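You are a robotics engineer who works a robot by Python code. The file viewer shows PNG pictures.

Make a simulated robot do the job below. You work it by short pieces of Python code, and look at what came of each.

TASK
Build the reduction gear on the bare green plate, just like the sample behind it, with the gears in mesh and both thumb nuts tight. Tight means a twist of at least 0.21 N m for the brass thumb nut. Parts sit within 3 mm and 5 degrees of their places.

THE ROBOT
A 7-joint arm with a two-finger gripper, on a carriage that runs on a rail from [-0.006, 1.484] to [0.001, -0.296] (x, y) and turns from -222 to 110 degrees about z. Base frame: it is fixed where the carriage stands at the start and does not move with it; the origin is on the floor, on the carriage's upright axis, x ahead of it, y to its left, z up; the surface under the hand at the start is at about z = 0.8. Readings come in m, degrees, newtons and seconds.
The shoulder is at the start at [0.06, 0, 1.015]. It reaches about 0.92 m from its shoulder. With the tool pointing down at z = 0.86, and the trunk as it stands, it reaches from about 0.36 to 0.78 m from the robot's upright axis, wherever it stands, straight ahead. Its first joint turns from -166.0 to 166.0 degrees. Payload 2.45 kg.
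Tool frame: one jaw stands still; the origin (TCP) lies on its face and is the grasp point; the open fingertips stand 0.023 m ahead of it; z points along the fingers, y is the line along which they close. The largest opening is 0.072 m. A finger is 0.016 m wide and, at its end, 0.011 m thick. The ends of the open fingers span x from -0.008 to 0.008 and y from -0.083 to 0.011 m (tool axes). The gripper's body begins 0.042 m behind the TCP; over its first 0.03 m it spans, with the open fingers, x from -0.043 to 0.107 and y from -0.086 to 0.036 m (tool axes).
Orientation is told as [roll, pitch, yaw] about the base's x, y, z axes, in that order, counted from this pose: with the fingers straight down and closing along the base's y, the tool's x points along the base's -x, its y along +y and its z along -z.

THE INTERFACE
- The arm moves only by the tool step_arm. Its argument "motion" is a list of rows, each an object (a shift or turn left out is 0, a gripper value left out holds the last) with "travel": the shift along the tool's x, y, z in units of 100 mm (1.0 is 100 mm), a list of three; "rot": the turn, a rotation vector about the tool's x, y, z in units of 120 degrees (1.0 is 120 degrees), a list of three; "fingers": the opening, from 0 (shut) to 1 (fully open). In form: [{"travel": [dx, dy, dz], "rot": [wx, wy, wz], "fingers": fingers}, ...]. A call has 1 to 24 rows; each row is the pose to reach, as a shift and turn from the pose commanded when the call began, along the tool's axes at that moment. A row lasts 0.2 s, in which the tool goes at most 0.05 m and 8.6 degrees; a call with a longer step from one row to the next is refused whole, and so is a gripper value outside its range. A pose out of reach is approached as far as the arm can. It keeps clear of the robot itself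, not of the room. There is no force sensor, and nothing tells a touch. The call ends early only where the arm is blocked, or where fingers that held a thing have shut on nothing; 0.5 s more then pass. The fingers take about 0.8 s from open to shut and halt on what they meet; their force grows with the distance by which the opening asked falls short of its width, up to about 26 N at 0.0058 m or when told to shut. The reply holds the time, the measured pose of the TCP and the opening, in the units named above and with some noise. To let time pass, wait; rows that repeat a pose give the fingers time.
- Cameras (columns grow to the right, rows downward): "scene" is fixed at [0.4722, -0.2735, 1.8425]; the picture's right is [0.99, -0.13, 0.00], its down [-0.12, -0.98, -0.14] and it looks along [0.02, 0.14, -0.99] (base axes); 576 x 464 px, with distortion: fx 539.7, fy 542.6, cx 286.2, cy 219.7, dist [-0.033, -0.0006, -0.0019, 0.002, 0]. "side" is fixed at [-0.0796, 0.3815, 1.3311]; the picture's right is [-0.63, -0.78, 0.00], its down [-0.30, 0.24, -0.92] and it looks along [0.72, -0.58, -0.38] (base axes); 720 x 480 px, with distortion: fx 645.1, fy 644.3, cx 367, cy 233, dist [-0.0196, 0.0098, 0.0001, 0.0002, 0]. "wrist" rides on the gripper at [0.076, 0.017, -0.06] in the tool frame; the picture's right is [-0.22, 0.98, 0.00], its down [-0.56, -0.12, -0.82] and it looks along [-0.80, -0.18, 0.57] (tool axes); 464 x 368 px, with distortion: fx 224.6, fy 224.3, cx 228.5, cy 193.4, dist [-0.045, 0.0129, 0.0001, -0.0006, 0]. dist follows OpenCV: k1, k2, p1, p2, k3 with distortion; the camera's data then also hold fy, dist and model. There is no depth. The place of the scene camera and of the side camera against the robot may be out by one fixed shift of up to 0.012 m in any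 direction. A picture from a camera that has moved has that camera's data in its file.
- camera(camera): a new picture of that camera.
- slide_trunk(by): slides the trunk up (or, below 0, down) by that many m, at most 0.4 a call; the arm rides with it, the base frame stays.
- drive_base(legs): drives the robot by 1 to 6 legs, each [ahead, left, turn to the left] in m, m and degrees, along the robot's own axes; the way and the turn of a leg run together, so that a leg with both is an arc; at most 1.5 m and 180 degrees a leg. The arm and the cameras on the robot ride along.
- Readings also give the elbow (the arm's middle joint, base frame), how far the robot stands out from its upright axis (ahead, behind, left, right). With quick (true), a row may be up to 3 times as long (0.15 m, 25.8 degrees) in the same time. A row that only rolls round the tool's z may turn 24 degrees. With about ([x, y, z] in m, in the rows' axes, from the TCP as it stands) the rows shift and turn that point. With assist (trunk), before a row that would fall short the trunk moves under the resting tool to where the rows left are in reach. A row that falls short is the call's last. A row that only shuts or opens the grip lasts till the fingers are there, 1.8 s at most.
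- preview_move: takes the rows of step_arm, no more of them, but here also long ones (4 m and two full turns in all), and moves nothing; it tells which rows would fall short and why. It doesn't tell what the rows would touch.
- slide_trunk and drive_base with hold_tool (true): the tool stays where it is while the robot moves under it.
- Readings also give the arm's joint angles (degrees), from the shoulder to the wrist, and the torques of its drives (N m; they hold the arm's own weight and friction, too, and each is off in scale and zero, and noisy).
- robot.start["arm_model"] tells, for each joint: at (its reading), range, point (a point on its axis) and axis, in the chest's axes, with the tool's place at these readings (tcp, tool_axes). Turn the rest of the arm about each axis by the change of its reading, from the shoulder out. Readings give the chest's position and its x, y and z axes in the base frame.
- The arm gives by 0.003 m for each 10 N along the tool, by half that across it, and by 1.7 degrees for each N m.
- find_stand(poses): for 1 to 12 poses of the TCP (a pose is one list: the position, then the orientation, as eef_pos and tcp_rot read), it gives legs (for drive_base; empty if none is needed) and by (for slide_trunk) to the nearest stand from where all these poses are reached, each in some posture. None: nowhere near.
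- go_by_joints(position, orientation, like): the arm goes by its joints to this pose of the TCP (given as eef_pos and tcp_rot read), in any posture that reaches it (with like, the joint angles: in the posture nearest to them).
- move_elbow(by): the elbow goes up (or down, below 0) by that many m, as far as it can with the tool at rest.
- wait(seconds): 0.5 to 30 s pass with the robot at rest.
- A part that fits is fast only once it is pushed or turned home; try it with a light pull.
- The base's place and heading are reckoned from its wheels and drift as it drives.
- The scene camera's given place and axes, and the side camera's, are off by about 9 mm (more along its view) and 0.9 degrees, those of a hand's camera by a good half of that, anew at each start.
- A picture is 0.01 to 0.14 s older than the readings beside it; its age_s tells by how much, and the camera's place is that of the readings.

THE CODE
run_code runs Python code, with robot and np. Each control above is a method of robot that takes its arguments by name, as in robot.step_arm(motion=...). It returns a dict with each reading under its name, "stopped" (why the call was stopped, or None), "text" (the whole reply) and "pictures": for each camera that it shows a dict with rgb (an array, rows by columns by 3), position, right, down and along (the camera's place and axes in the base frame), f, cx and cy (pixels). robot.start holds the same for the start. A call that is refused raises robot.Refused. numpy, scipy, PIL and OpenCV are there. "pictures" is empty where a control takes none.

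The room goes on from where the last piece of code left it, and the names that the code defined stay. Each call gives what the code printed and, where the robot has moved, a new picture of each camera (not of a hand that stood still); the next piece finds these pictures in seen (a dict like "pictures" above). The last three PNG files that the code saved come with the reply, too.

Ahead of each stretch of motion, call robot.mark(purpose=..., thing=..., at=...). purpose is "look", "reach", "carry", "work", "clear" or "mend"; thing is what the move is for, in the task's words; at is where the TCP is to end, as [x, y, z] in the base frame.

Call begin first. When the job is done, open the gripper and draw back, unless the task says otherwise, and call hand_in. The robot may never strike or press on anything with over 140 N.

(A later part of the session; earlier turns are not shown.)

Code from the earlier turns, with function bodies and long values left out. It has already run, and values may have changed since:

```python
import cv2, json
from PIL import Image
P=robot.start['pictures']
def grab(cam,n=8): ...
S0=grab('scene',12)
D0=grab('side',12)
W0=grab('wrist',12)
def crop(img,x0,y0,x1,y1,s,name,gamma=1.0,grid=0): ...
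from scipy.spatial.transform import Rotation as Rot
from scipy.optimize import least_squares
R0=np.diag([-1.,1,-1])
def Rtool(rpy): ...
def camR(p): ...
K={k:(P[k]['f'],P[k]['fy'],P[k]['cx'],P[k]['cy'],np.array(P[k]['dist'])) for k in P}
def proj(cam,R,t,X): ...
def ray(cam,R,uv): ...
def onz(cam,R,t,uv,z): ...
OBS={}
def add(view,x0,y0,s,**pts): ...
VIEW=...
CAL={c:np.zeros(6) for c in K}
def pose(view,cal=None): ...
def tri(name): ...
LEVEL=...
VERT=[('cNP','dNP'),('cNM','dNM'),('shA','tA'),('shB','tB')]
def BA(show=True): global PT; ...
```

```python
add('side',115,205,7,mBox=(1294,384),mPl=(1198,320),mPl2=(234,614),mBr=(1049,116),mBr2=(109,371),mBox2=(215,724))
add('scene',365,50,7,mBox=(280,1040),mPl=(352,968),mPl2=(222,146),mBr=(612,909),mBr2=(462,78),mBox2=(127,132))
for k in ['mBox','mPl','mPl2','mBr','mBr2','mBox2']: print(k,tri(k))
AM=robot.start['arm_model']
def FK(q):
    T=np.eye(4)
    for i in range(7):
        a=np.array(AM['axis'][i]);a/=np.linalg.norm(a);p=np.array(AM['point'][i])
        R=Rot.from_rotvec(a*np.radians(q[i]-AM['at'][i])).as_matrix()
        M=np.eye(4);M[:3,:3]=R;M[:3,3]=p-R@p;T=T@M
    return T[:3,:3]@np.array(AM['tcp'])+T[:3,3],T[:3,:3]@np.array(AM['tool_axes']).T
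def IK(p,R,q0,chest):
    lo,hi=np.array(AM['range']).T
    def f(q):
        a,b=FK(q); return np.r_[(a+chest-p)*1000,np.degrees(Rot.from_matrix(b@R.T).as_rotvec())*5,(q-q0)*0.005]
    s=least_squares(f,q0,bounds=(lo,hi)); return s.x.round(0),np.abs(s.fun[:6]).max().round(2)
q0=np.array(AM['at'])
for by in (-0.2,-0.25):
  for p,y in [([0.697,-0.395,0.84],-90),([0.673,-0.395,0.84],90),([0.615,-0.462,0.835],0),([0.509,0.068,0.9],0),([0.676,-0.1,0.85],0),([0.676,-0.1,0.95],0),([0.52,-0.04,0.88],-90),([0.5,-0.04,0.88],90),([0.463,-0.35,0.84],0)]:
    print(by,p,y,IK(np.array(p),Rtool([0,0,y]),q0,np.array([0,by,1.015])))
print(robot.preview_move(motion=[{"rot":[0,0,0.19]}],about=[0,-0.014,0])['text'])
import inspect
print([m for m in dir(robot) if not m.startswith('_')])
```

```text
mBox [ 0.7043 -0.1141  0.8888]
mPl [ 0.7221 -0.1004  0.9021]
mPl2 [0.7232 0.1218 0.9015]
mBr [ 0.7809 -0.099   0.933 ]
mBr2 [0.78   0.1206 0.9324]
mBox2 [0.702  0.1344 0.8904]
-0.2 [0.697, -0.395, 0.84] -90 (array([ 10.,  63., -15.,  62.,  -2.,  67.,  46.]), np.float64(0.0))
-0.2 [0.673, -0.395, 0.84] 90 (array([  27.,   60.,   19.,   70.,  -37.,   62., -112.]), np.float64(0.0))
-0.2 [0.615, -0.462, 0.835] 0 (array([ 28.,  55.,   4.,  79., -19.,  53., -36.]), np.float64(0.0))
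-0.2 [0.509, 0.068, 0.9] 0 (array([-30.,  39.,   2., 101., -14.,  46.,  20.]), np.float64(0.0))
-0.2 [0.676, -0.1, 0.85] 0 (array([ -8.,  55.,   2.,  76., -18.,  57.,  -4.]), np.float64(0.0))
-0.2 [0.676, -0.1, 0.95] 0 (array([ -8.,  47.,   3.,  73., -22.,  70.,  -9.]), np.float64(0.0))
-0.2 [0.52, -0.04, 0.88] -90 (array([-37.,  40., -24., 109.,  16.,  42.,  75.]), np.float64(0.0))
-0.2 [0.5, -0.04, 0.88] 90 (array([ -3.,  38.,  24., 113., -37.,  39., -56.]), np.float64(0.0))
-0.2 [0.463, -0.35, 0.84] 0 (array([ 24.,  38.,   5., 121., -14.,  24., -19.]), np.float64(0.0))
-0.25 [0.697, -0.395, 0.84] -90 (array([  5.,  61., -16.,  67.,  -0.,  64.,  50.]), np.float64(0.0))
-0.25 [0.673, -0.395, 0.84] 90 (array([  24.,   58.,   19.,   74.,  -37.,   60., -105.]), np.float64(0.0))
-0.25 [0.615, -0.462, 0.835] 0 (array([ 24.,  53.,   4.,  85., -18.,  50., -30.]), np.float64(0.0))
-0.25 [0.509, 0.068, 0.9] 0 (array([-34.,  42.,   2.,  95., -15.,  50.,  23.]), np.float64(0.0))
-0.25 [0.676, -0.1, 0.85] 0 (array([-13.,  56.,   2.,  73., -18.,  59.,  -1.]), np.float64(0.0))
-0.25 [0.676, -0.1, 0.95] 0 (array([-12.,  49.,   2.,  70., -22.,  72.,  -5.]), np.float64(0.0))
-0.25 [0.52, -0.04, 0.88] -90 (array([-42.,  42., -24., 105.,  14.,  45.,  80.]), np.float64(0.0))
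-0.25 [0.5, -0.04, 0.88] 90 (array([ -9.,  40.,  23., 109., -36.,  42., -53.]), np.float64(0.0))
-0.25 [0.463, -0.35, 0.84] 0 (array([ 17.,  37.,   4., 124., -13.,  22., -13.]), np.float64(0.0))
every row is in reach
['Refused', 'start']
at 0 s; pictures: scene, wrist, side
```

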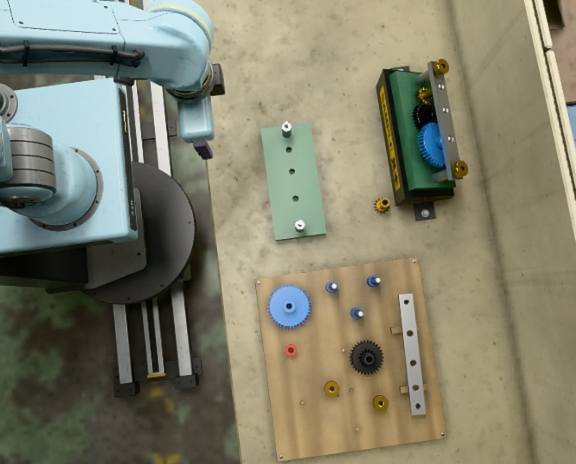

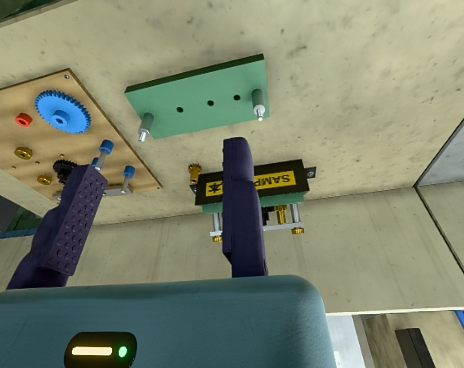

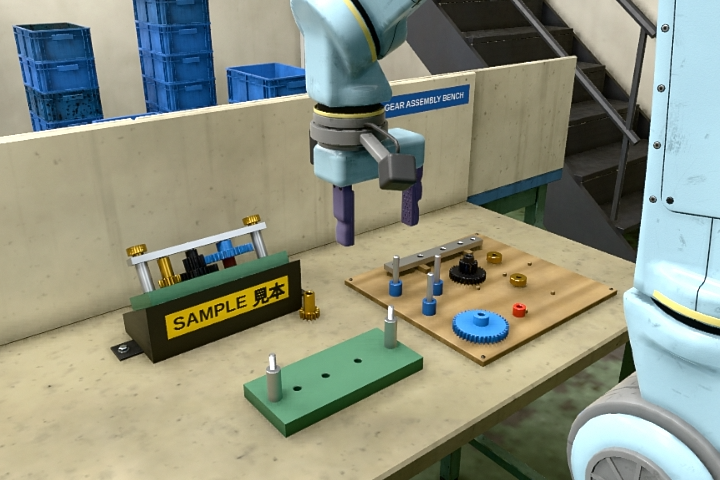

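```python
robot.mark(purpose="reach",thing="first shaft",at=[0.5555,-0.249,0.885])
r=robot.drive_base(legs=[[0.0008,-0.2,0]])
print(r['text'])
LOG=[r]
W1=grab('wrist',8); print({a:b for a,b in W1.items() if a!='rgb'})
print({a:b for a,b in r['pictures']['wrist'].items() if a!='rgb'} if r['pictures'] else None)
S1=grab('scene',8); D1=grab('side',8)
crop(W1['rgb'],40,0,464,260,3,'a.png',grid=20)
```

```text
time: 1.8
eef_pos: [0.3804, -0.1614, 1.096]
tcp_rot: [0.0, 0.1, 0.0]
gripper_width: 0.0723
joint angles: [-1.5, -1.4, 4.9, 124.3, -18.2, 67.0, -12.0]
joint torques: [0.26, -5.64, 0.39, -8.22, -0.19, -0.09, -0.1]
elbow: [0.0893, -0.194, 1.4215]
trunk travel left (down, up): [-0.498, 0.092]
robot x, y, heading: [0.0003, -0.1982, 0.1]
stands out: [0.432, 0.228, 1.893, 0.308]
chest position: [0.0011, -0.1977, 1.0143]
chest axes: [[1.0, 0.0, -0.0001], [0.0, 1.0, 0.0001], [0.0001, -0.0001, 1.0]]
{'position': array([ 0.3039, -0.1442,  1.1562]), 'right': array([ 0.2163,  0.9764, -0.0007]), 'down': array([ 0.5597, -0.1235,  0.8194]), 'along': array([ 0.7999, -0.1776, -0.5731]), 'f': 224.6, 'cx': 228.5, 'cy': 193.4, 'fy': 224.3, 'dist': array([-0.045 ,  0.0129,  0.0001, -0.0006,  0.    ]), 'model': 'radial', 'age_s': 0.019}
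None
at 2 s; pictures: scene, wrist, side, a.png
```

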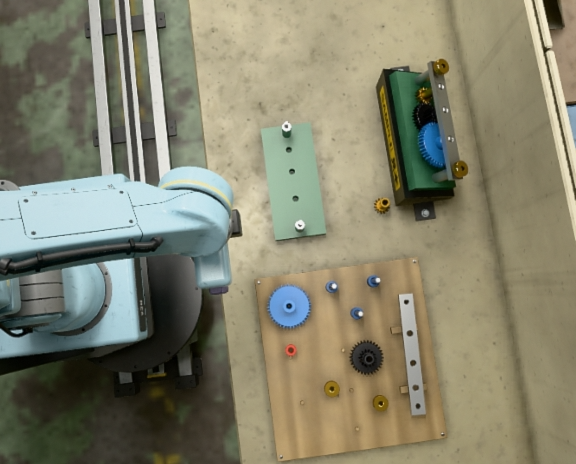

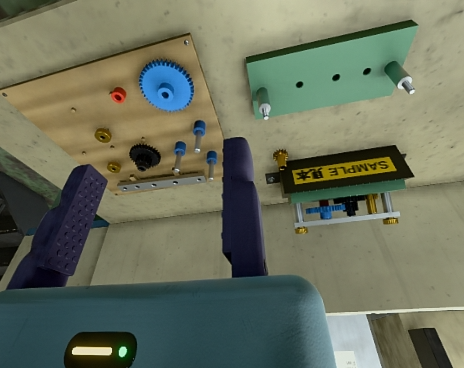

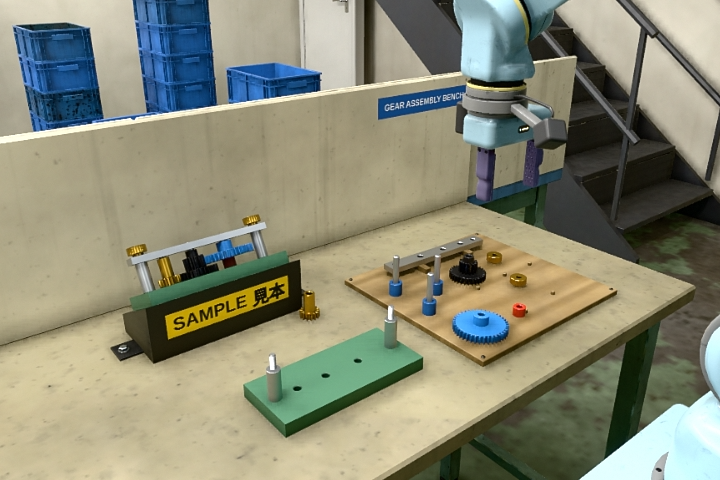

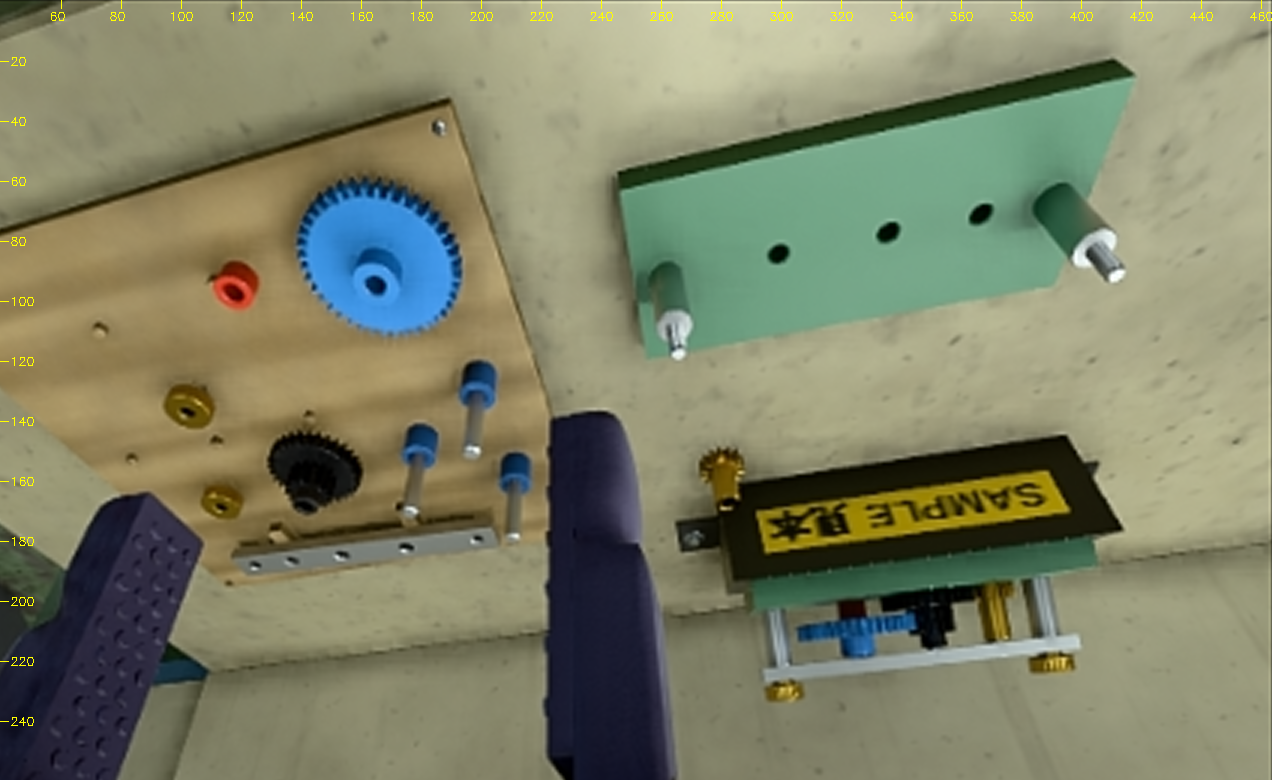

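```python
VIEW['w1']=('wrist',camR(W1),np.array(W1['position']))
add('w1',40,0,3,cNP=(1135,75),cNM=(619,189),cFM=(646,359),cFP=(1053,286),dNP=(1116,59),dNM=(617,172),H1=(981,213.5),H2=(888.5,232.5),H3=(778.5,253.5),shA=(1094,247),tA=(1116,273),shB=(674,325),tB=(678,352),pin=(727,503),sNP=(439,128),sFM=(229,583),blue=(375,285),red=(233,292),nut1=(186,411),nut2=(220,505),s1=(472,451),s2=(513,535),s3=(411,512),black=(305,506),b2=(406,547),b3=(341,555),b4=(291,561),b5=(255,566),p3=(99,330),p4=(131,459),p2=(216,441))
def BA(show=True):
    global PT,VD
    names=sorted({k for v,k in OBS if sum(1 for vv,kk in OBS if kk==k)>1})
    wv=[v for v in VIEW if VIEW[v][0]=='wrist']; n0=18+6*len(wv)
    x0=np.r_[CAL['scene'],CAL['side'],CAL['wrist'],np.zeros(6*len(wv)),np.concatenate([tri(n) for n in names])]
    idx={n:i for i,n in enumerate(names)}
    byv={v:[k for vv,k in OBS if vv==v and k in idx] for v in VIEW}
    def res(x,det=False):
        cal={'scene':x[:6],'side':x[6:12],'wrist':x[12:18]}; X=x[n0:].reshape(-1,3); r=[]
        for v,ks in byv.items():
            c,R,t=pose(v,cal)
            if v in wv:
                d=x[18+6*wv.index(v):][:6]; t=t+d[:3]; R=Rot.from_rotvec(d[3:]).as_matrix()@R
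                r+=[d[:3]/(np.array([.0008,.003,.0006]) if v=='w0' else .0005),d[3:]/.0012]
            if not ks: continue
            e=proj(c,R,t,X[[idx[k] for k in ks]])-np.array([OBS[(v,k)] for k in ks])
            if det: print(v,'rms',np.sqrt((e**2).mean()).round(2),{k:ee.round(1).tolist() for k,ee in zip(ks,e) if np.abs(ee).max()>0.6}, d if v in wv else '')
            r.append(e.ravel()/0.25)
        for c,sp,sr in(('scene',.008,.011),('side',.008,.011),('wrist',.003,.006)):
            r+= [cal[c][:3]/sp,cal[c][3:]/sr]
        for g in LEVEL:
            z=X[[idx[k] for k in g if k in idx],2]; r.append((z-z.mean())/0.0002)
        for a,b in VERT: r.append((X[idx[a],:2]-X[idx[b],:2])/0.0002)
        return np.concatenate(r)
    s=least_squares(res,x0,loss='soft_l1',f_scale=2,x_scale=0.001)
    x=s.x; CAL.update({'scene':x[:6],'side':x[6:12],'wrist':x[12:18]})
    VD={v:x[18+6*i:][:6] for i,v in enumerate(wv)}
    PT={n:x[n0:].reshape(-1,3)[i] for n,i in idx.items()}
    sd=np.sqrt(np.diag(np.linalg.inv(s.jac.T@s.jac)))
    res(x,True); print(CAL,sd[12:18])
    if show:
        for n,i in idx.items():
            if show is True or n in show: print(n,PT[n],sd[n0+3*i:][:3])
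BA(['H1','H2','H3','shA','shB','tA','s1','s2','s3','dNP','cNP','cFM','red','black','blue','pin'])
```

```text
scene rms 0.14 {} 
side rms 0.14 {} 
w0 rms 0.26 {'tB': [-0.3, 0.9]} [-0.0002 -0.0009  0.0008 -0.0004 -0.0003  0.0001]
w1 rms 0.18 {} [ 0.0001  0.     -0.0005  0.0004 -0.     -0.0002]
{'scene': array([-0.0015, -0.0129, -0.0127, -0.0009, -0.0034,  0.0027]), 'wrist': array([-0.0007, -0.0009, -0.0001, -0.0103, -0.0014,  0.0026]), 'side': array([-0.    ,  0.0033,  0.0116, -0.0081,  0.0001, -0.0058])} [0.0028 0.0028 0.0028 0.0022 0.003  0.0024]
H1 [0.5087 0.0192 0.8225] [0.0036 0.0032 0.0046]
H2 [ 0.5092 -0.0249  0.8226] [0.0035 0.0031 0.0046]
H3 [ 0.5094 -0.0789  0.8226] [0.0035 0.003  0.0046]
black [ 0.6025 -0.3937  0.8553] [0.0043 0.0042 0.0044]
blue [ 0.4706 -0.2812  0.8404] [0.0034 0.0034 0.0045]
cFM [ 0.5598 -0.1537  0.8226] [0.0039 0.0031 0.0046]
cNP [0.4592 0.0684 0.8226] [0.0033 0.0034 0.0046]
dNP [0.4591 0.0685 0.8038] [0.0033 0.0034 0.0047]
pin [ 0.6759 -0.1123  0.8456] [0.0046 0.0032 0.0044]
red [ 0.4633 -0.3619  0.8288] [0.0035 0.0038 0.0045]
s1 [ 0.5553 -0.2558  0.8816] [0.0038 0.0034 0.0042]
s2 [ 0.6343 -0.2549  0.8815] [0.0043 0.0035 0.0042]
s3 [ 0.5953 -0.3101  0.8817] [0.0041 0.0037 0.0042]
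shA [0.5084 0.0523 0.8656] [0.0035 0.0033 0.0043]
shB [ 0.5097 -0.1365  0.8656] [0.0035 0.003  0.0043]
tA [0.5084 0.0523 0.8871] [0.0035 0.0033 0.0041]
at 2 s; pictures: none, as the robot has not moved
```

```python
Rs=[Rtool([0,0.05,0]).T@camR(W) for W in (W0,W1)]
RC=Rot.from_matrix(Rs).mean().as_matrix(); TC=np.array([0.076,0.017,-0.06]); print(RC.T)
def toolcam(): return pose(('wrist',RC,TC))
def overlay(img,box,s,name,pts=None,lines=None,gamma=1.0,grid=10,col=(255,0,0)):
    x0,y0,x1,y1=box
    b=crop(img,x0,y0,x1,y1,s,None,gamma,grid)
    f=lambda uv:np.round(((np.array(uv)-[x0,y0]+.5)*s-.5)*16).astype(np.int32)
    for uv in (pts if pts is not None else []): cv2.circle(b,tuple(int(a) for a in f(uv)),24,col,-1,cv2.LINE_AA,4)
    for L in (lines or []): cv2.polylines(b,[f(L)],False,col,1,cv2.LINE_AA,4)
    if name: Image.fromarray(b).save(name)
    return b
tc=toolcam()
L=[proj(*tc,np.array([[.008,y,-.01],[.008,y,.023],[-.008,y,.023],[-.008,y,-.01]])) for y in (0,-0.0723)]
L.append(proj(*tc,np.array([[.008,0,.023],[.008,.011,.023],[.008,.011,0]])))
overlay(W1['rgb'],(200,125,290,285),7,'a.png',lines=L,gamma=0.6)
overlay(W0['rgb'],(0,150,130,300),7,'b.png',lines=L,gamma=0.6)
crop(D0['rgb'],300,100,440,255,7,'c.png',grid=10,gamma=0.8)
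```

```text
[[-0.2165  0.9763 -0.0002]
 [-0.5585 -0.124  -0.8202]
 [-0.8008 -0.1775  0.5721]]
at 2 s; pictures: a.png, b.png, c.png
```

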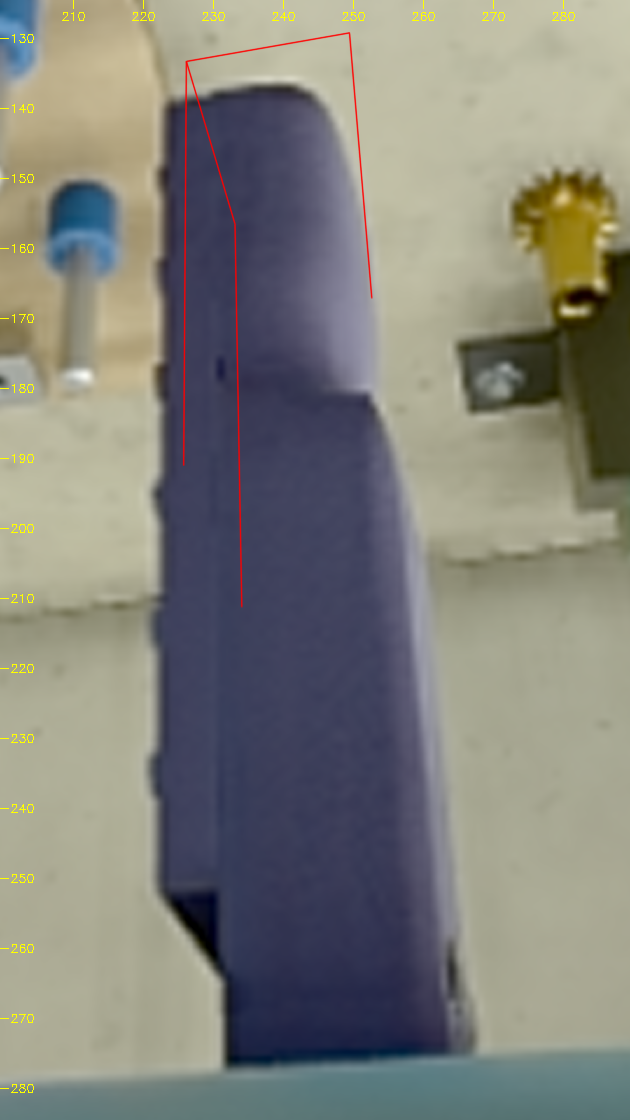

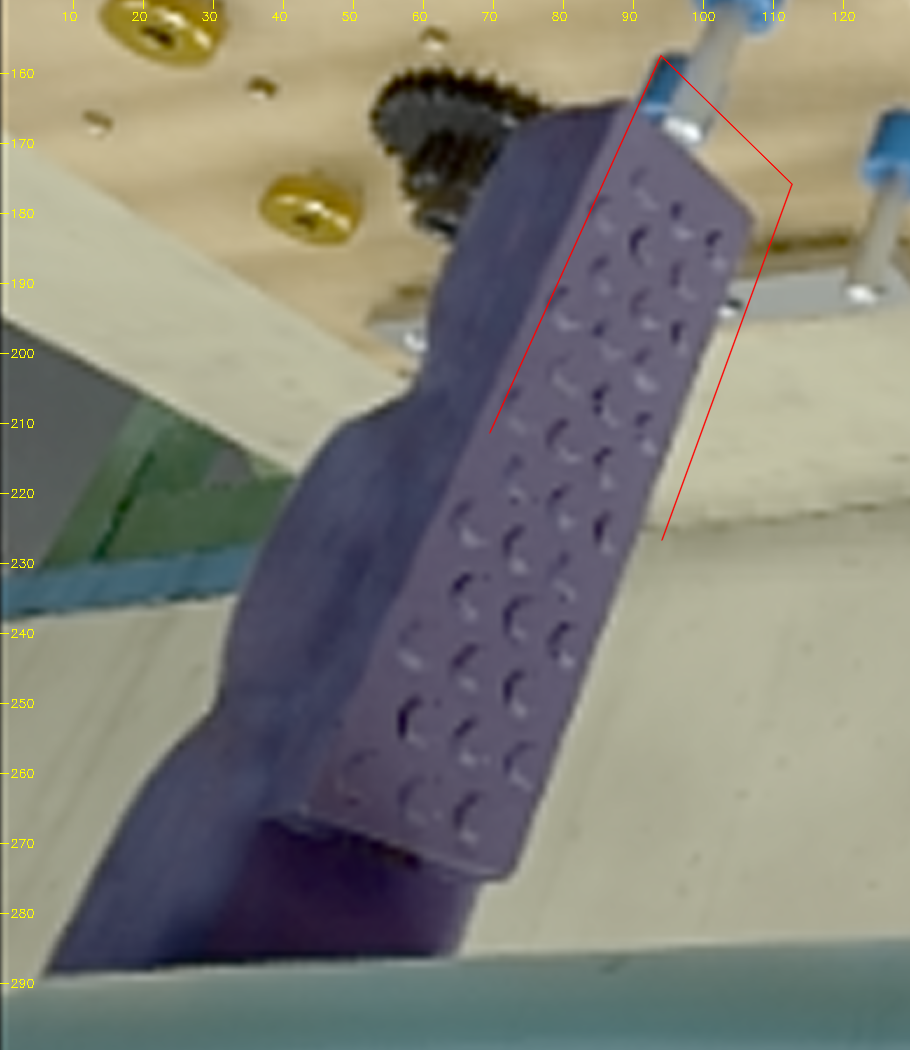

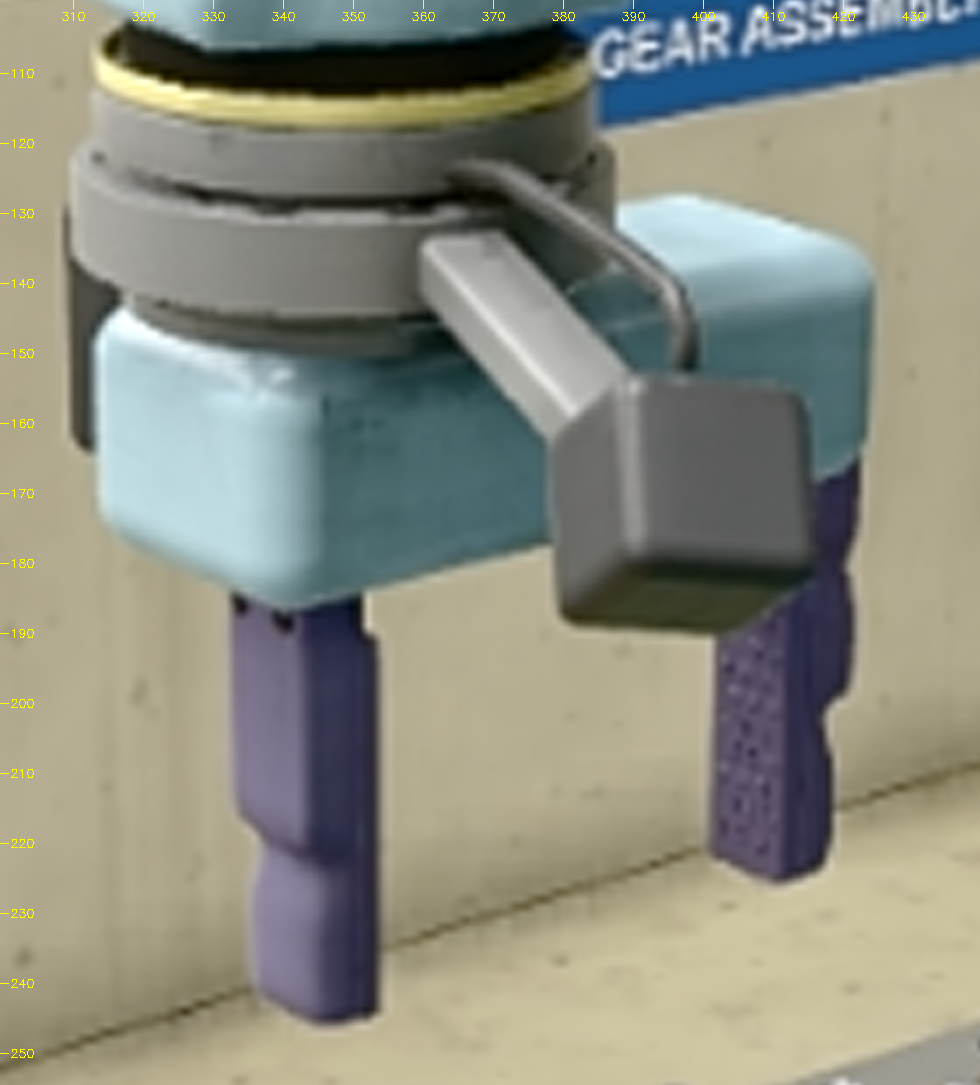

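```python
TC=np.array([0.0763,0.0169,-0.06])
def px(x0,y0,s,X,Y): return np.array([x0+(X+.5)/s-.5,y0+(Y+.5)/s-.5])
FOBS=np.array([px(200,125,7,167,101),px(0,150,7,628,100),px(0,150,7,756,218),px(200,125,7,159,891),px(0,150,7,297,817),px(0,150,7,512,879)])
SOBS=np.array([px(300,100,7,378,1012),px(300,100,7,780,881),px(300,100,7,710,854)])
def fpts(f):
    w,zt,y0,wb,zb=f; y1=-0.0723-y0
    return np.array([[w,y0,zt],[w,y1,zt],[-w,y1,zt],[wb,y0,zb],[wb,y1,zb],[-wb,y1,zb]])
F0=np.array([.008,.023,.0002,.008,-.036]); FS=np.array([.0004,.0004,.0003,.002,.005])
def toolpose(W,r=None):
    R=camR(W)@RC.T; t=np.array(W['position'])-R@TC
    if r is not None:
        t=(t+np.array(r['eef_pos']))/2; R=Rot.from_matrix([R,Rtool(r['tcp_rot'])]).mean().as_matrix()
    return R,t
TP={}
def addview(name,R,t): TP[name]=(R,t); VIEW[name]=('wrist',R@RC,t+R@TC)
addview('w0',*toolpose(W0,robot.start)); addview('w1',*toolpose(W1,LOG[0]))
def BA(show=True):
    global PT,VD,FP
    names=sorted({k for v,k in OBS if sum(1 for vv,kk in OBS if kk==k)>1})
    wv=[v for v in VIEW if VIEW[v][0]=='wrist']; n0=23+6*len(wv)
    x0=np.r_[CAL['scene'],CAL['side'],CAL['wrist'],F0,np.zeros(6*len(wv)),np.concatenate([tri(n) for n in names])]
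    idx={n:i for i,n in enumerate(names)}
    byv={v:[k for vv,k in OBS if vv==v and k in idx] for v in VIEW}
    def res(x,det=False):
        cal={'scene':x[:6],'side':x[6:12],'wrist':x[12:18]}; X=x[n0:].reshape(-1,3); r=[(x[18:23]-F0)/FS]
        fp=fpts(x[18:23])
        e=proj(*pose(('wrist',RC,TC),cal),fp)-FOBS; r.append(e.ravel()/0.4)
        d=x[23:29]; e2=proj(*pose('side',cal),fp[:3]@TP['w0'][0].T+TP['w0'][1]+d[:3])-SOBS; r.append(e2.ravel()/0.5)
        if det: print('fingers',e.round(1).tolist(),e2.round(1).tolist(),x[18:23])
        for v,ks in byv.items():
            if v in wv:
                d=x[23+6*wv.index(v):][:6]; R,t=TP[v]; t=t+d[:3]; R=Rot.from_rotvec(d[3:]).as_matrix()@R
                c,R,t=pose(('wrist',R@RC,t+R@TC),cal)
                r+=[d[:3]/(np.array([.0008,.003,.0005]) if v=='w0' else .0004),d[3:]/.001]
            else: c,R,t=pose(v,cal)
            if not ks: continue
            e=proj(c,R,t,X[[idx[k] for k in ks]])-np.array([OBS[(v,k)] for k in ks])
            if det: print(v,'rms',np.sqrt((e**2).mean()).round(2),{k:ee.round(1).tolist() for k,ee in zip(ks,e) if np.abs(ee).max()>0.6}, d if v in wv else '')
            r.append(e.ravel()/0.25)
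        for c,sp,sr in(('scene',.009,.011),('side',.009,.011),('wrist',.003,.006)):
            r+= [cal[c][:3]/sp,cal[c][3:]/sr]
        for g in LEVEL:
            z=X[[idx[k] for k in g if k in idx],2]; r.append((z-z.mean())/0.0002)
        for a,b in VERT: r.append((X[idx[a],:2]-X[idx[b],:2])/0.0002)
        return np.concatenate(r)
    s=least_squares(res,x0,loss='soft_l1',f_scale=2,x_scale=0.001)
    x=s.x; CAL.update({'scene':x[:6],'side':x[6:12],'wrist':x[12:18]})
    VD={v:x[23+6*i:][:6] for i,v in enumerate(wv)}; FP=x[18:23]
    PT={n:x[n0:].reshape(-1,3)[i] for n,i in idx.items()}
    sd=np.sqrt(np.diag(np.linalg.inv(s.jac.T@s.jac)))
    res(x,True); print(CAL,sd[12:18])
    if show:
        for n,i in idx.items():
            if show is True or n in show: print(n,PT[n],sd[n0+3*i:][:3])
KEY=['H1','H2','H3','shA','shB','tA','s1','s2','s3','dNP','cNP','cFM','red','black','blue','pin']
BA(KEY)

CMD={'p':np.array([0.3802,-0.1614,1.0958]),'R':Rtool([0,0,0]),'yaw':0.0,'g':1.0}
HIST=[]
def rows_for(poses,about=None):
    p0,Rc=CMD['p'],CMD['R']; rows=[]; a=np.zeros(3) if about is None else np.array(about)
    for p,R,g in poses:
        rows.append({'travel':(Rc.T@((p+R@a)-(p0+Rc@a))/0.1).tolist(),'rot':(np.degrees(Rot.from_matrix(Rc.T@R).as_rotvec())/120).tolist(),'fingers':float(g)})
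    return rows
def send(poses,yaw=None,about=None,quiet=False):
    global LAST
    kw={} if about is None else {'about':list(map(float,about))}
    r=robot.step_arm(motion=rows_for(poses,about),**kw)
    CMD['p'],CMD['R'],CMD['g']=np.array(poses[-1][0]),poses[-1][1],poses[-1][2]
    if yaw is not None: CMD['yaw']=yaw
    W=r['pictures'].get('wrist') or robot.camera(camera='wrist')['pictures']['wrist']
    R,t=toolpose(W,r); Rw,tw=toolpose(W)
    h={k:v for k,v in r.items() if k!='pictures'}; h.update(cp=CMD['p'].copy(),cR=CMD['R'].copy(),mR=R,mt=t,tw=tw,cg=CMD['g']); HIST.append(h); LAST=h
    if not quiet:
        print('t',r['time'],'cmd',CMD['p'],'err mm',((np.array(r['eef_pos'])-CMD['p'])*1e3).round(1),((tw-CMD['p'])*1e3).round(1),'rot err',np.degrees(Rot.from_matrix(R@CMD['R'].T).as_rotvec()).round(2),'w',r['gripper_width'],'\n   q',r['joint angles'],'tau',r['joint torques'],'trunk',r['chest position'])
    if r['stopped']: print('STOPPED',r['stopped'],r['text'])
    return r
def plan(wps,yaw=None,g=None,v=0.22,blend=0.03,yawspan=(0,1),gspan=(0,0.7),n=None,rp=(0,0)):
    pts=[CMD['p']]+[np.array(w,float) for w in wps]; path=[pts[0]]
    for i in range(1,len(pts)-1):
        a,b,c=pts[i-1:i+2]; la,lc=np.linalg.norm(a-b),np.linalg.norm(c-b)
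        bl=blend[i-1] if hasattr(blend,'__len__') else blend
        A=b+(a-b)/la*min(bl,la*0.5); C=b+(c-b)/lc*min(bl,lc*0.5)
        path+=[(1-u)**2*A+2*u*(1-u)*b+u*u*C for u in np.linspace(0,1,12)]
    path=np.array(path+[pts[-1]]); s=np.r_[0,np.cumsum(np.linalg.norm(np.diff(path,axis=0),axis=1))]; Lp=s[-1]
    y0=CMD['yaw']; y1=y0 if yaw is None else yaw; g0=CMD['g']; g1=g0 if g is None else g
    N=n or 2
    while True:
        u=np.arange(N+1)/N; a=0.3
        f=np.where(u<a,u*u/(2*a),np.where(u>1-a,1-a-(1-u)**2/(2*a),u-a/2))/(1-a)
        Pp=np.array([np.interp(f*Lp,s,path[:,k]) for k in range(3)]).T
        Y=y0+(y1-y0)*np.clip((f-yawspan[0])/(yawspan[1]-yawspan[0]),0,1)
        if np.linalg.norm(np.diff(Pp,axis=0),axis=1).max()<=min(v*0.2,0.049) and np.abs(np.diff(Y)).max()<=8.4: break
        N+=1
    G=np.where(f>=gspan[0],g1,g0)
    return [(Pp[i],Rtool([rp[0],rp[1],Y[i]]),G[i]) for i in range(1,N+1)],y1
def go(wps,**kw):
    poses,y1=plan(wps,**kw)
    for i in range(0,len(poses),24):
        r=send(poses[i:i+24],y1)
        if r['stopped']: break
    return r
def grip(g): return send([(CMD['p'],CMD['R'],g)])
```

```text
fingers [[0.3, 0.1], [-0.3, -0.3], [-0.1, -0.1], [-0.2, 0.3], [0.3, -0.8], [0.1, 0.4]] [[0.1, -0.2], [-0.1, 0.3], [-0.1, -0.2]] [ 0.0076  0.0229  0.0005  0.0078 -0.0308]
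scene rms 0.14 {} 
side rms 0.14 {} 
w0 rms 0.26 {'tB': [-0.3, 1.0]} [ 0.0001 -0.0017  0.0006 -0.0003 -0.0005  0.0002]
w1 rms 0.18 {} [-0.      0.     -0.0004 -0.0002  0.0001 -0.    ]
{'scene': array([-0.0015, -0.0134, -0.0076, -0.    , -0.0034,  0.0051]), 'wrist': array([ 0.0012, -0.0036,  0.0017, -0.0107, -0.0024,  0.0051]), 'side': array([-0.003 ,  0.0054,  0.014 , -0.0089,  0.0022, -0.0048])} [0.0004 0.0004 0.0009 0.0018 0.0025 0.0017]
H1 [0.5092 0.0205 0.8204] [0.0017 0.0016 0.0024]
H2 [ 0.5095 -0.0235  0.8205] [0.0017 0.0013 0.0024]
H3 [ 0.5095 -0.0774  0.8205] [0.0017 0.001  0.0024]
black [ 0.6017 -0.3917  0.8529] [0.0024 0.002  0.0023]
blue [ 0.4703 -0.2791  0.8382] [0.0015 0.0012 0.0023]
cFM [ 0.5596 -0.1521  0.8205] [0.002  0.0009 0.0024]
cNP [0.4599 0.0696 0.8205] [0.0015 0.0019 0.0024]
dNP [0.4598 0.0698 0.8018] [0.0015 0.0019 0.0025]
pin [ 0.6756 -0.1112  0.8433] [0.0028 0.0012 0.0023]
red [ 0.4629 -0.3596  0.8265] [0.0015 0.0017 0.0024]
s1 [ 0.5549 -0.254   0.8792] [0.0019 0.0011 0.002 ]
s2 [ 0.6338 -0.2533  0.8791] [0.0025 0.0013 0.002 ]
s3 [ 0.5947 -0.3083  0.8792] [0.0023 0.0015 0.002 ]
shA [0.5089 0.0535 0.8635] [0.0017 0.0018 0.0021]
shB [ 0.5097 -0.1349  0.8634] [0.0016 0.0008 0.0021]
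tA [0.509  0.0534 0.8848] [0.0017 0.0018 0.0019]
at 2 s; pictures: none, as the robot has not moved
```

```python
robot.mark(purpose="reach",thing="first shaft",at=[0.555,-0.249,0.882])
go([[0.5549,-0.247,0.97],[0.5549,-0.247,0.917]],g=0.36,blend=0.05)
W2=grab('wrist',8); D2=grab('side',6)
addview('w2',LAST['mR'],LAST['mt'])
def show_pred(W,v,box,s,name,gamma=1.0):
    ks=list(PT); uv=proj(*pose(v),np.array([PT[k] for k in ks]))
    x0,y0,x1,y1=box
    print({k:((u-[x0,y0]+.5)*s-.5).round().tolist() for k,u in zip(ks,uv) if x0<u[0]<x1 and y0<u[1]<y1})
    crop(W['rgb'],*box,s,name,gamma,20)
show_pred(W2,'w2',(0,0,260,280),4,'a.png'); show_pred(W2,'w2',(240,0,464,280),4,'b.png')
```

```text
t 4.3 cmd [ 0.5549 -0.247   0.917 ] err mm [ 0.4 -0.7 -0.6] [ 1.2 -0.9 -1.5] rot err [-0.01  0.07 -0.03] w 0.0259 
   q [6.2, 34.8, 0.8, 106.1, -12.6, 45.4, -16.8] tau [-0.29, -14.53, 0.61, -6.36, -0.08, -0.19, -0.04] trunk [0.0014, -0.1988, 1.0143]
{'b2': [650.0, 823.0], 'b3': [486.0, 839.0], 'b4': [363.0, 852.0], 'b5': [276.0, 861.0], 'black': [323.0, 728.0], 'nut2': [133.0, 720.0], 'p1': [316.0, 451.0], 'p2': [59.0, 534.0], 's1': [860.0, 533.0], 's2': [970.0, 831.0], 's3': [628.0, 758.0], 'sFM': [254.0, 883.0]}
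{'cFM': [549.0, 196.0], 'mBox': [636.0, 943.0], 'mPl': [690.0, 1017.0], 'pin': [621.0, 719.0], 's2': [10.0, 831.0], 'sFP': [130.0, 777.0]}
at 4 s; pictures: scene, wrist, side, a.png, b.png
```

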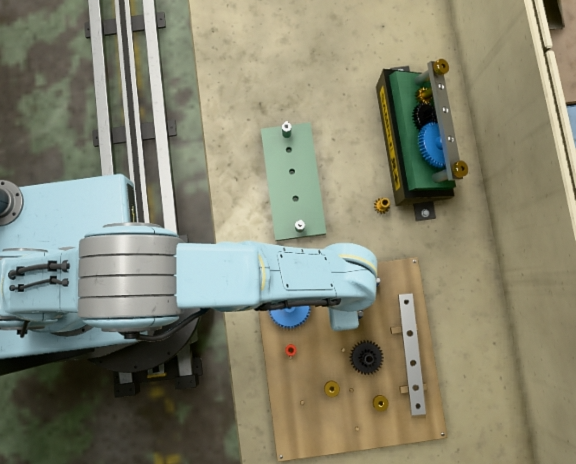

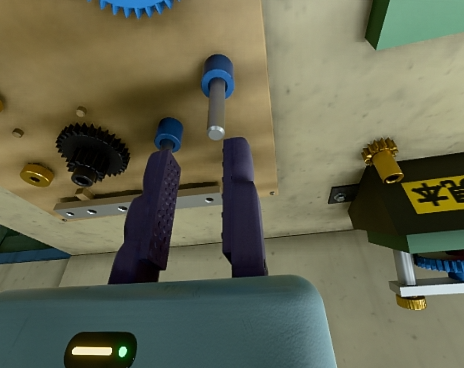

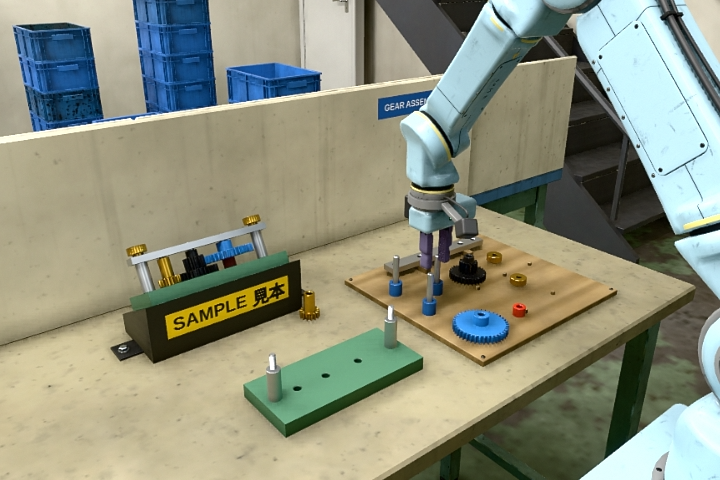

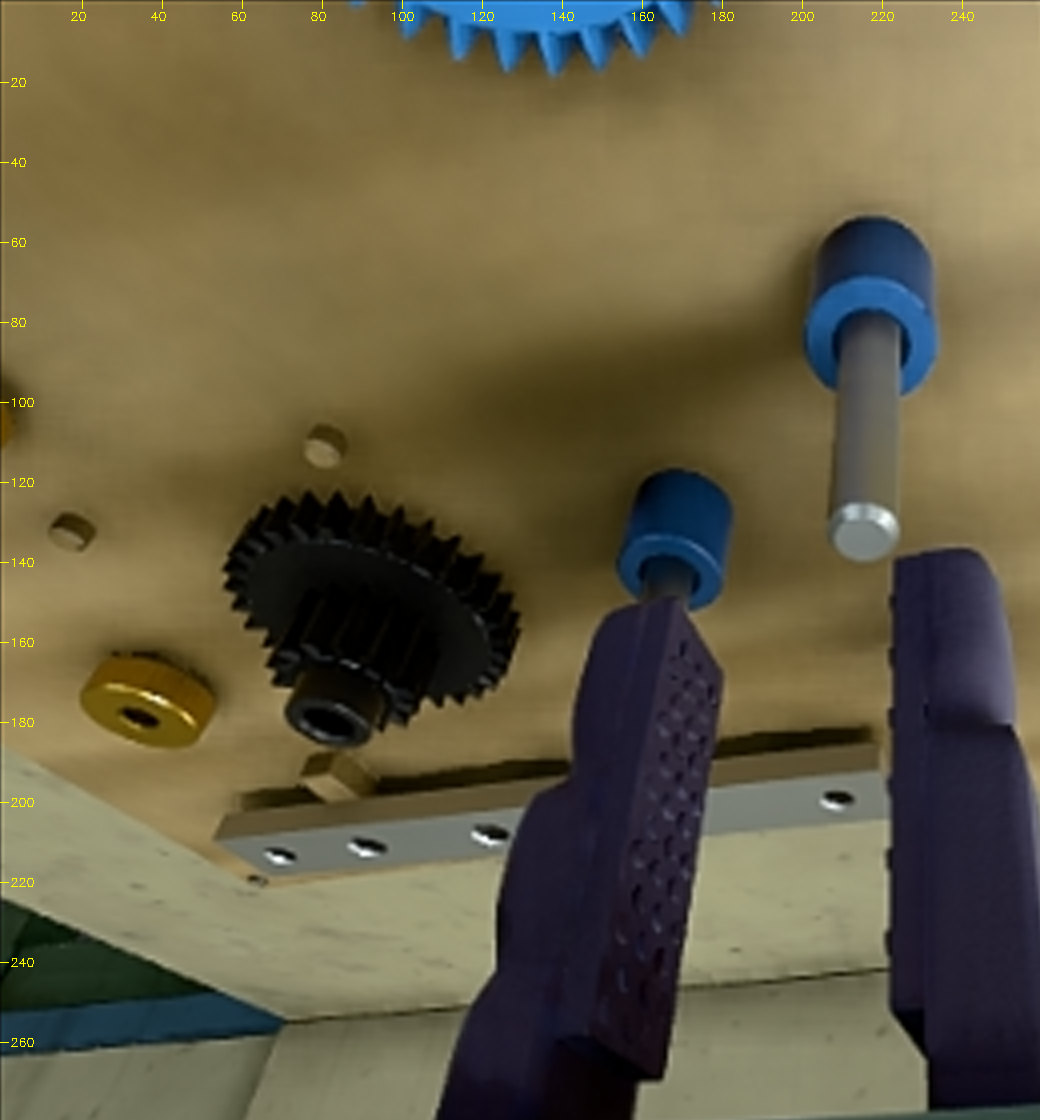

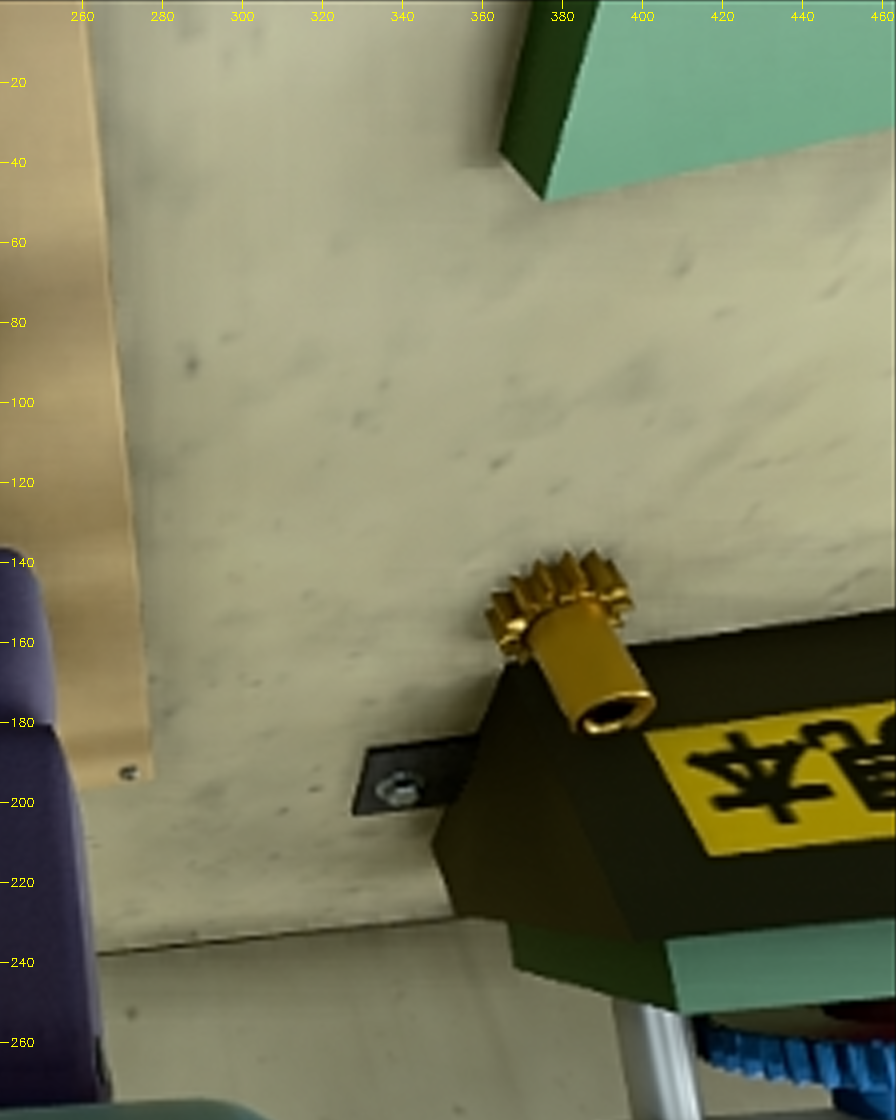

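```python
add('w2',0,0,4,b3=(490,835),b4=(367,847),b5=(280,856),black=(326,721),nut2=(140,716),p1=(323,452),p2=(68,537),s1=(863,537),sFM=(257,880))
add('w2',240,0,4,cFM=(544,201),pin=(615,713),sFP=(128,773),mPl=(680,1014),mBox=(632,938))
BA(KEY)
def vpose(v):
    if v in TP:
        d=VD.get(v,np.zeros(6)); R,t=TP[v]; t=t+d[:3]; R=Rot.from_rotvec(d[3:]).as_matrix()@R
        return pose(('wrist',R@RC,t+R@TC))
    return pose(v)
def circ(c,r,n=60):
    a=np.linspace(0,2*np.pi,n+1); return np.array(c)+np.c_[r*np.cos(a),r*np.sin(a),0*a]
cp=vpose('w2'); s=PT['s1']
L=[proj(*cp,circ([s[0],s[1],z],rr)) for z,rr in((s[2],.004),(s[2]-.0015,.005),(.832,.011),(.810,.011))]
overlay(W2['rgb'],(185,45,250,150),10,'a.png',lines=L)
```

```text
fingers [[0.3, 0.2], [-0.4, -0.4], [-0.1, -0.1], [-0.2, 0.4], [0.3, -0.8], [0.1, 0.4]] [[0.2, -0.2], [-0.2, 0.3], [-0.1, -0.2]] [ 0.0076  0.0229  0.0005  0.0078 -0.0309]
scene rms 0.17 {} 
side rms 0.15 {} 
w0 rms 0.27 {'tB': [-0.3, 1.0]} [-0.0001 -0.0002  0.0005 -0.0003 -0.      0.    ]
w1 rms 0.2 {} [ 0.      0.0001 -0.0005  0.      0.0006 -0.0002]
w2 rms 0.19 {} [-0.     -0.0001  0.0001 -0.0003 -0.0012  0.0004]
{'scene': array([ 0.0004, -0.0133, -0.0126,  0.0005, -0.0042,  0.0042]), 'wrist': array([ 0.0011, -0.0036,  0.0014, -0.0112, -0.0012,  0.0048]), 'side': array([-0.0036,  0.0053,  0.0093, -0.0097,  0.0013, -0.0051])} [0.0003 0.0004 0.0009 0.0014 0.0018 0.0015]
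H1 [0.5103 0.0221 0.8183] [0.001  0.0008 0.0009]
H2 [ 0.5107 -0.0222  0.8183] [0.0009 0.0007 0.0009]
H3 [ 0.5107 -0.0765  0.8183] [0.0009 0.0007 0.0009]
black [ 0.6034 -0.3931  0.8502] [0.0009 0.0009 0.001 ]
blue [ 0.4715 -0.2797  0.8359] [0.0008 0.0007 0.001 ]
cFM [ 0.5612 -0.1515  0.8184] [0.0008 0.0006 0.0009]
cNP [0.4606 0.0715 0.8183] [0.001  0.0008 0.0009]
dNP [0.4605 0.0716 0.7995] [0.001  0.0008 0.001 ]
pin [ 0.6778 -0.1102  0.8408] [0.001  0.0007 0.0009]
red [ 0.4641 -0.3607  0.8241] [0.0008 0.0008 0.001 ]
s1 [ 0.5571 -0.2544  0.8773] [0.0008 0.0006 0.0009]
s2 [ 0.6361 -0.2535  0.8772] [0.0009 0.0007 0.0009]
s3 [ 0.5967 -0.3089  0.8774] [0.0009 0.0007 0.0009]
shA [0.51   0.0553 0.8616] [0.001  0.0008 0.0009]
shB [ 0.5109 -0.1344  0.8615] [0.0008 0.0006 0.0009]
tA [0.5101 0.0552 0.8831] [0.001  0.0008 0.0009]
at 4 s; pictures: a.png
```

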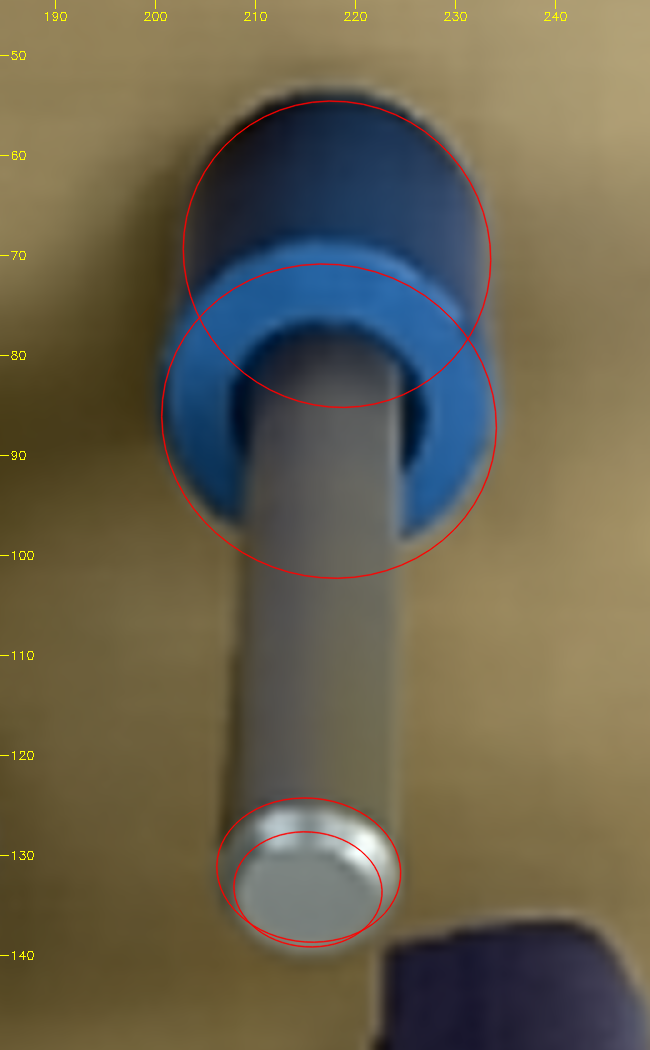

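```python
go([[0.5563,-0.2474,0.895],[0.5563,-0.2483,0.8763]],v=0.07,blend=0.01)
grip(0)
W3=grab('wrist',8); D3=grab('side',6)
crop(W3['rgb'],160,80,280,240,6,'a.png',0.8,10); crop(D3['rgb'],390,235,470,325,10,'b.png',0.8,10)
```

```text
t 5.6 cmd [ 0.5563 -0.2483  0.8763] err mm [-0.1 -0.6  0.5] [ 0.1 -0.9 -0.8] rot err [-0.03  0.07  0.04] w 0.0259 
   q [6.4, 39.1, 0.8, 107.0, -11.1, 39.4, -15.2] tau [0.26, -14.87, 0.47, -6.34, -0.07, -0.12, -0.07] trunk [0.0016, -0.1988, 1.0143]
t 6.4 cmd [ 0.5563 -0.2483  0.8763] err mm [-0.1 -0.7  0.7] [ 0.2 -1.  -0.6] rot err [-0.04  0.06  0.03] w 0.0087 
   q [6.4, 39.1, 0.8, 107.0, -11.1, 39.4, -15.2] tau [-0.01, -14.74, 0.7, -6.02, -0.09, -0.01, -0.07] trunk [0.0015, -0.1988, 1.0143]
at 6 s; pictures: scene, wrist, side, a.png, b.png
```

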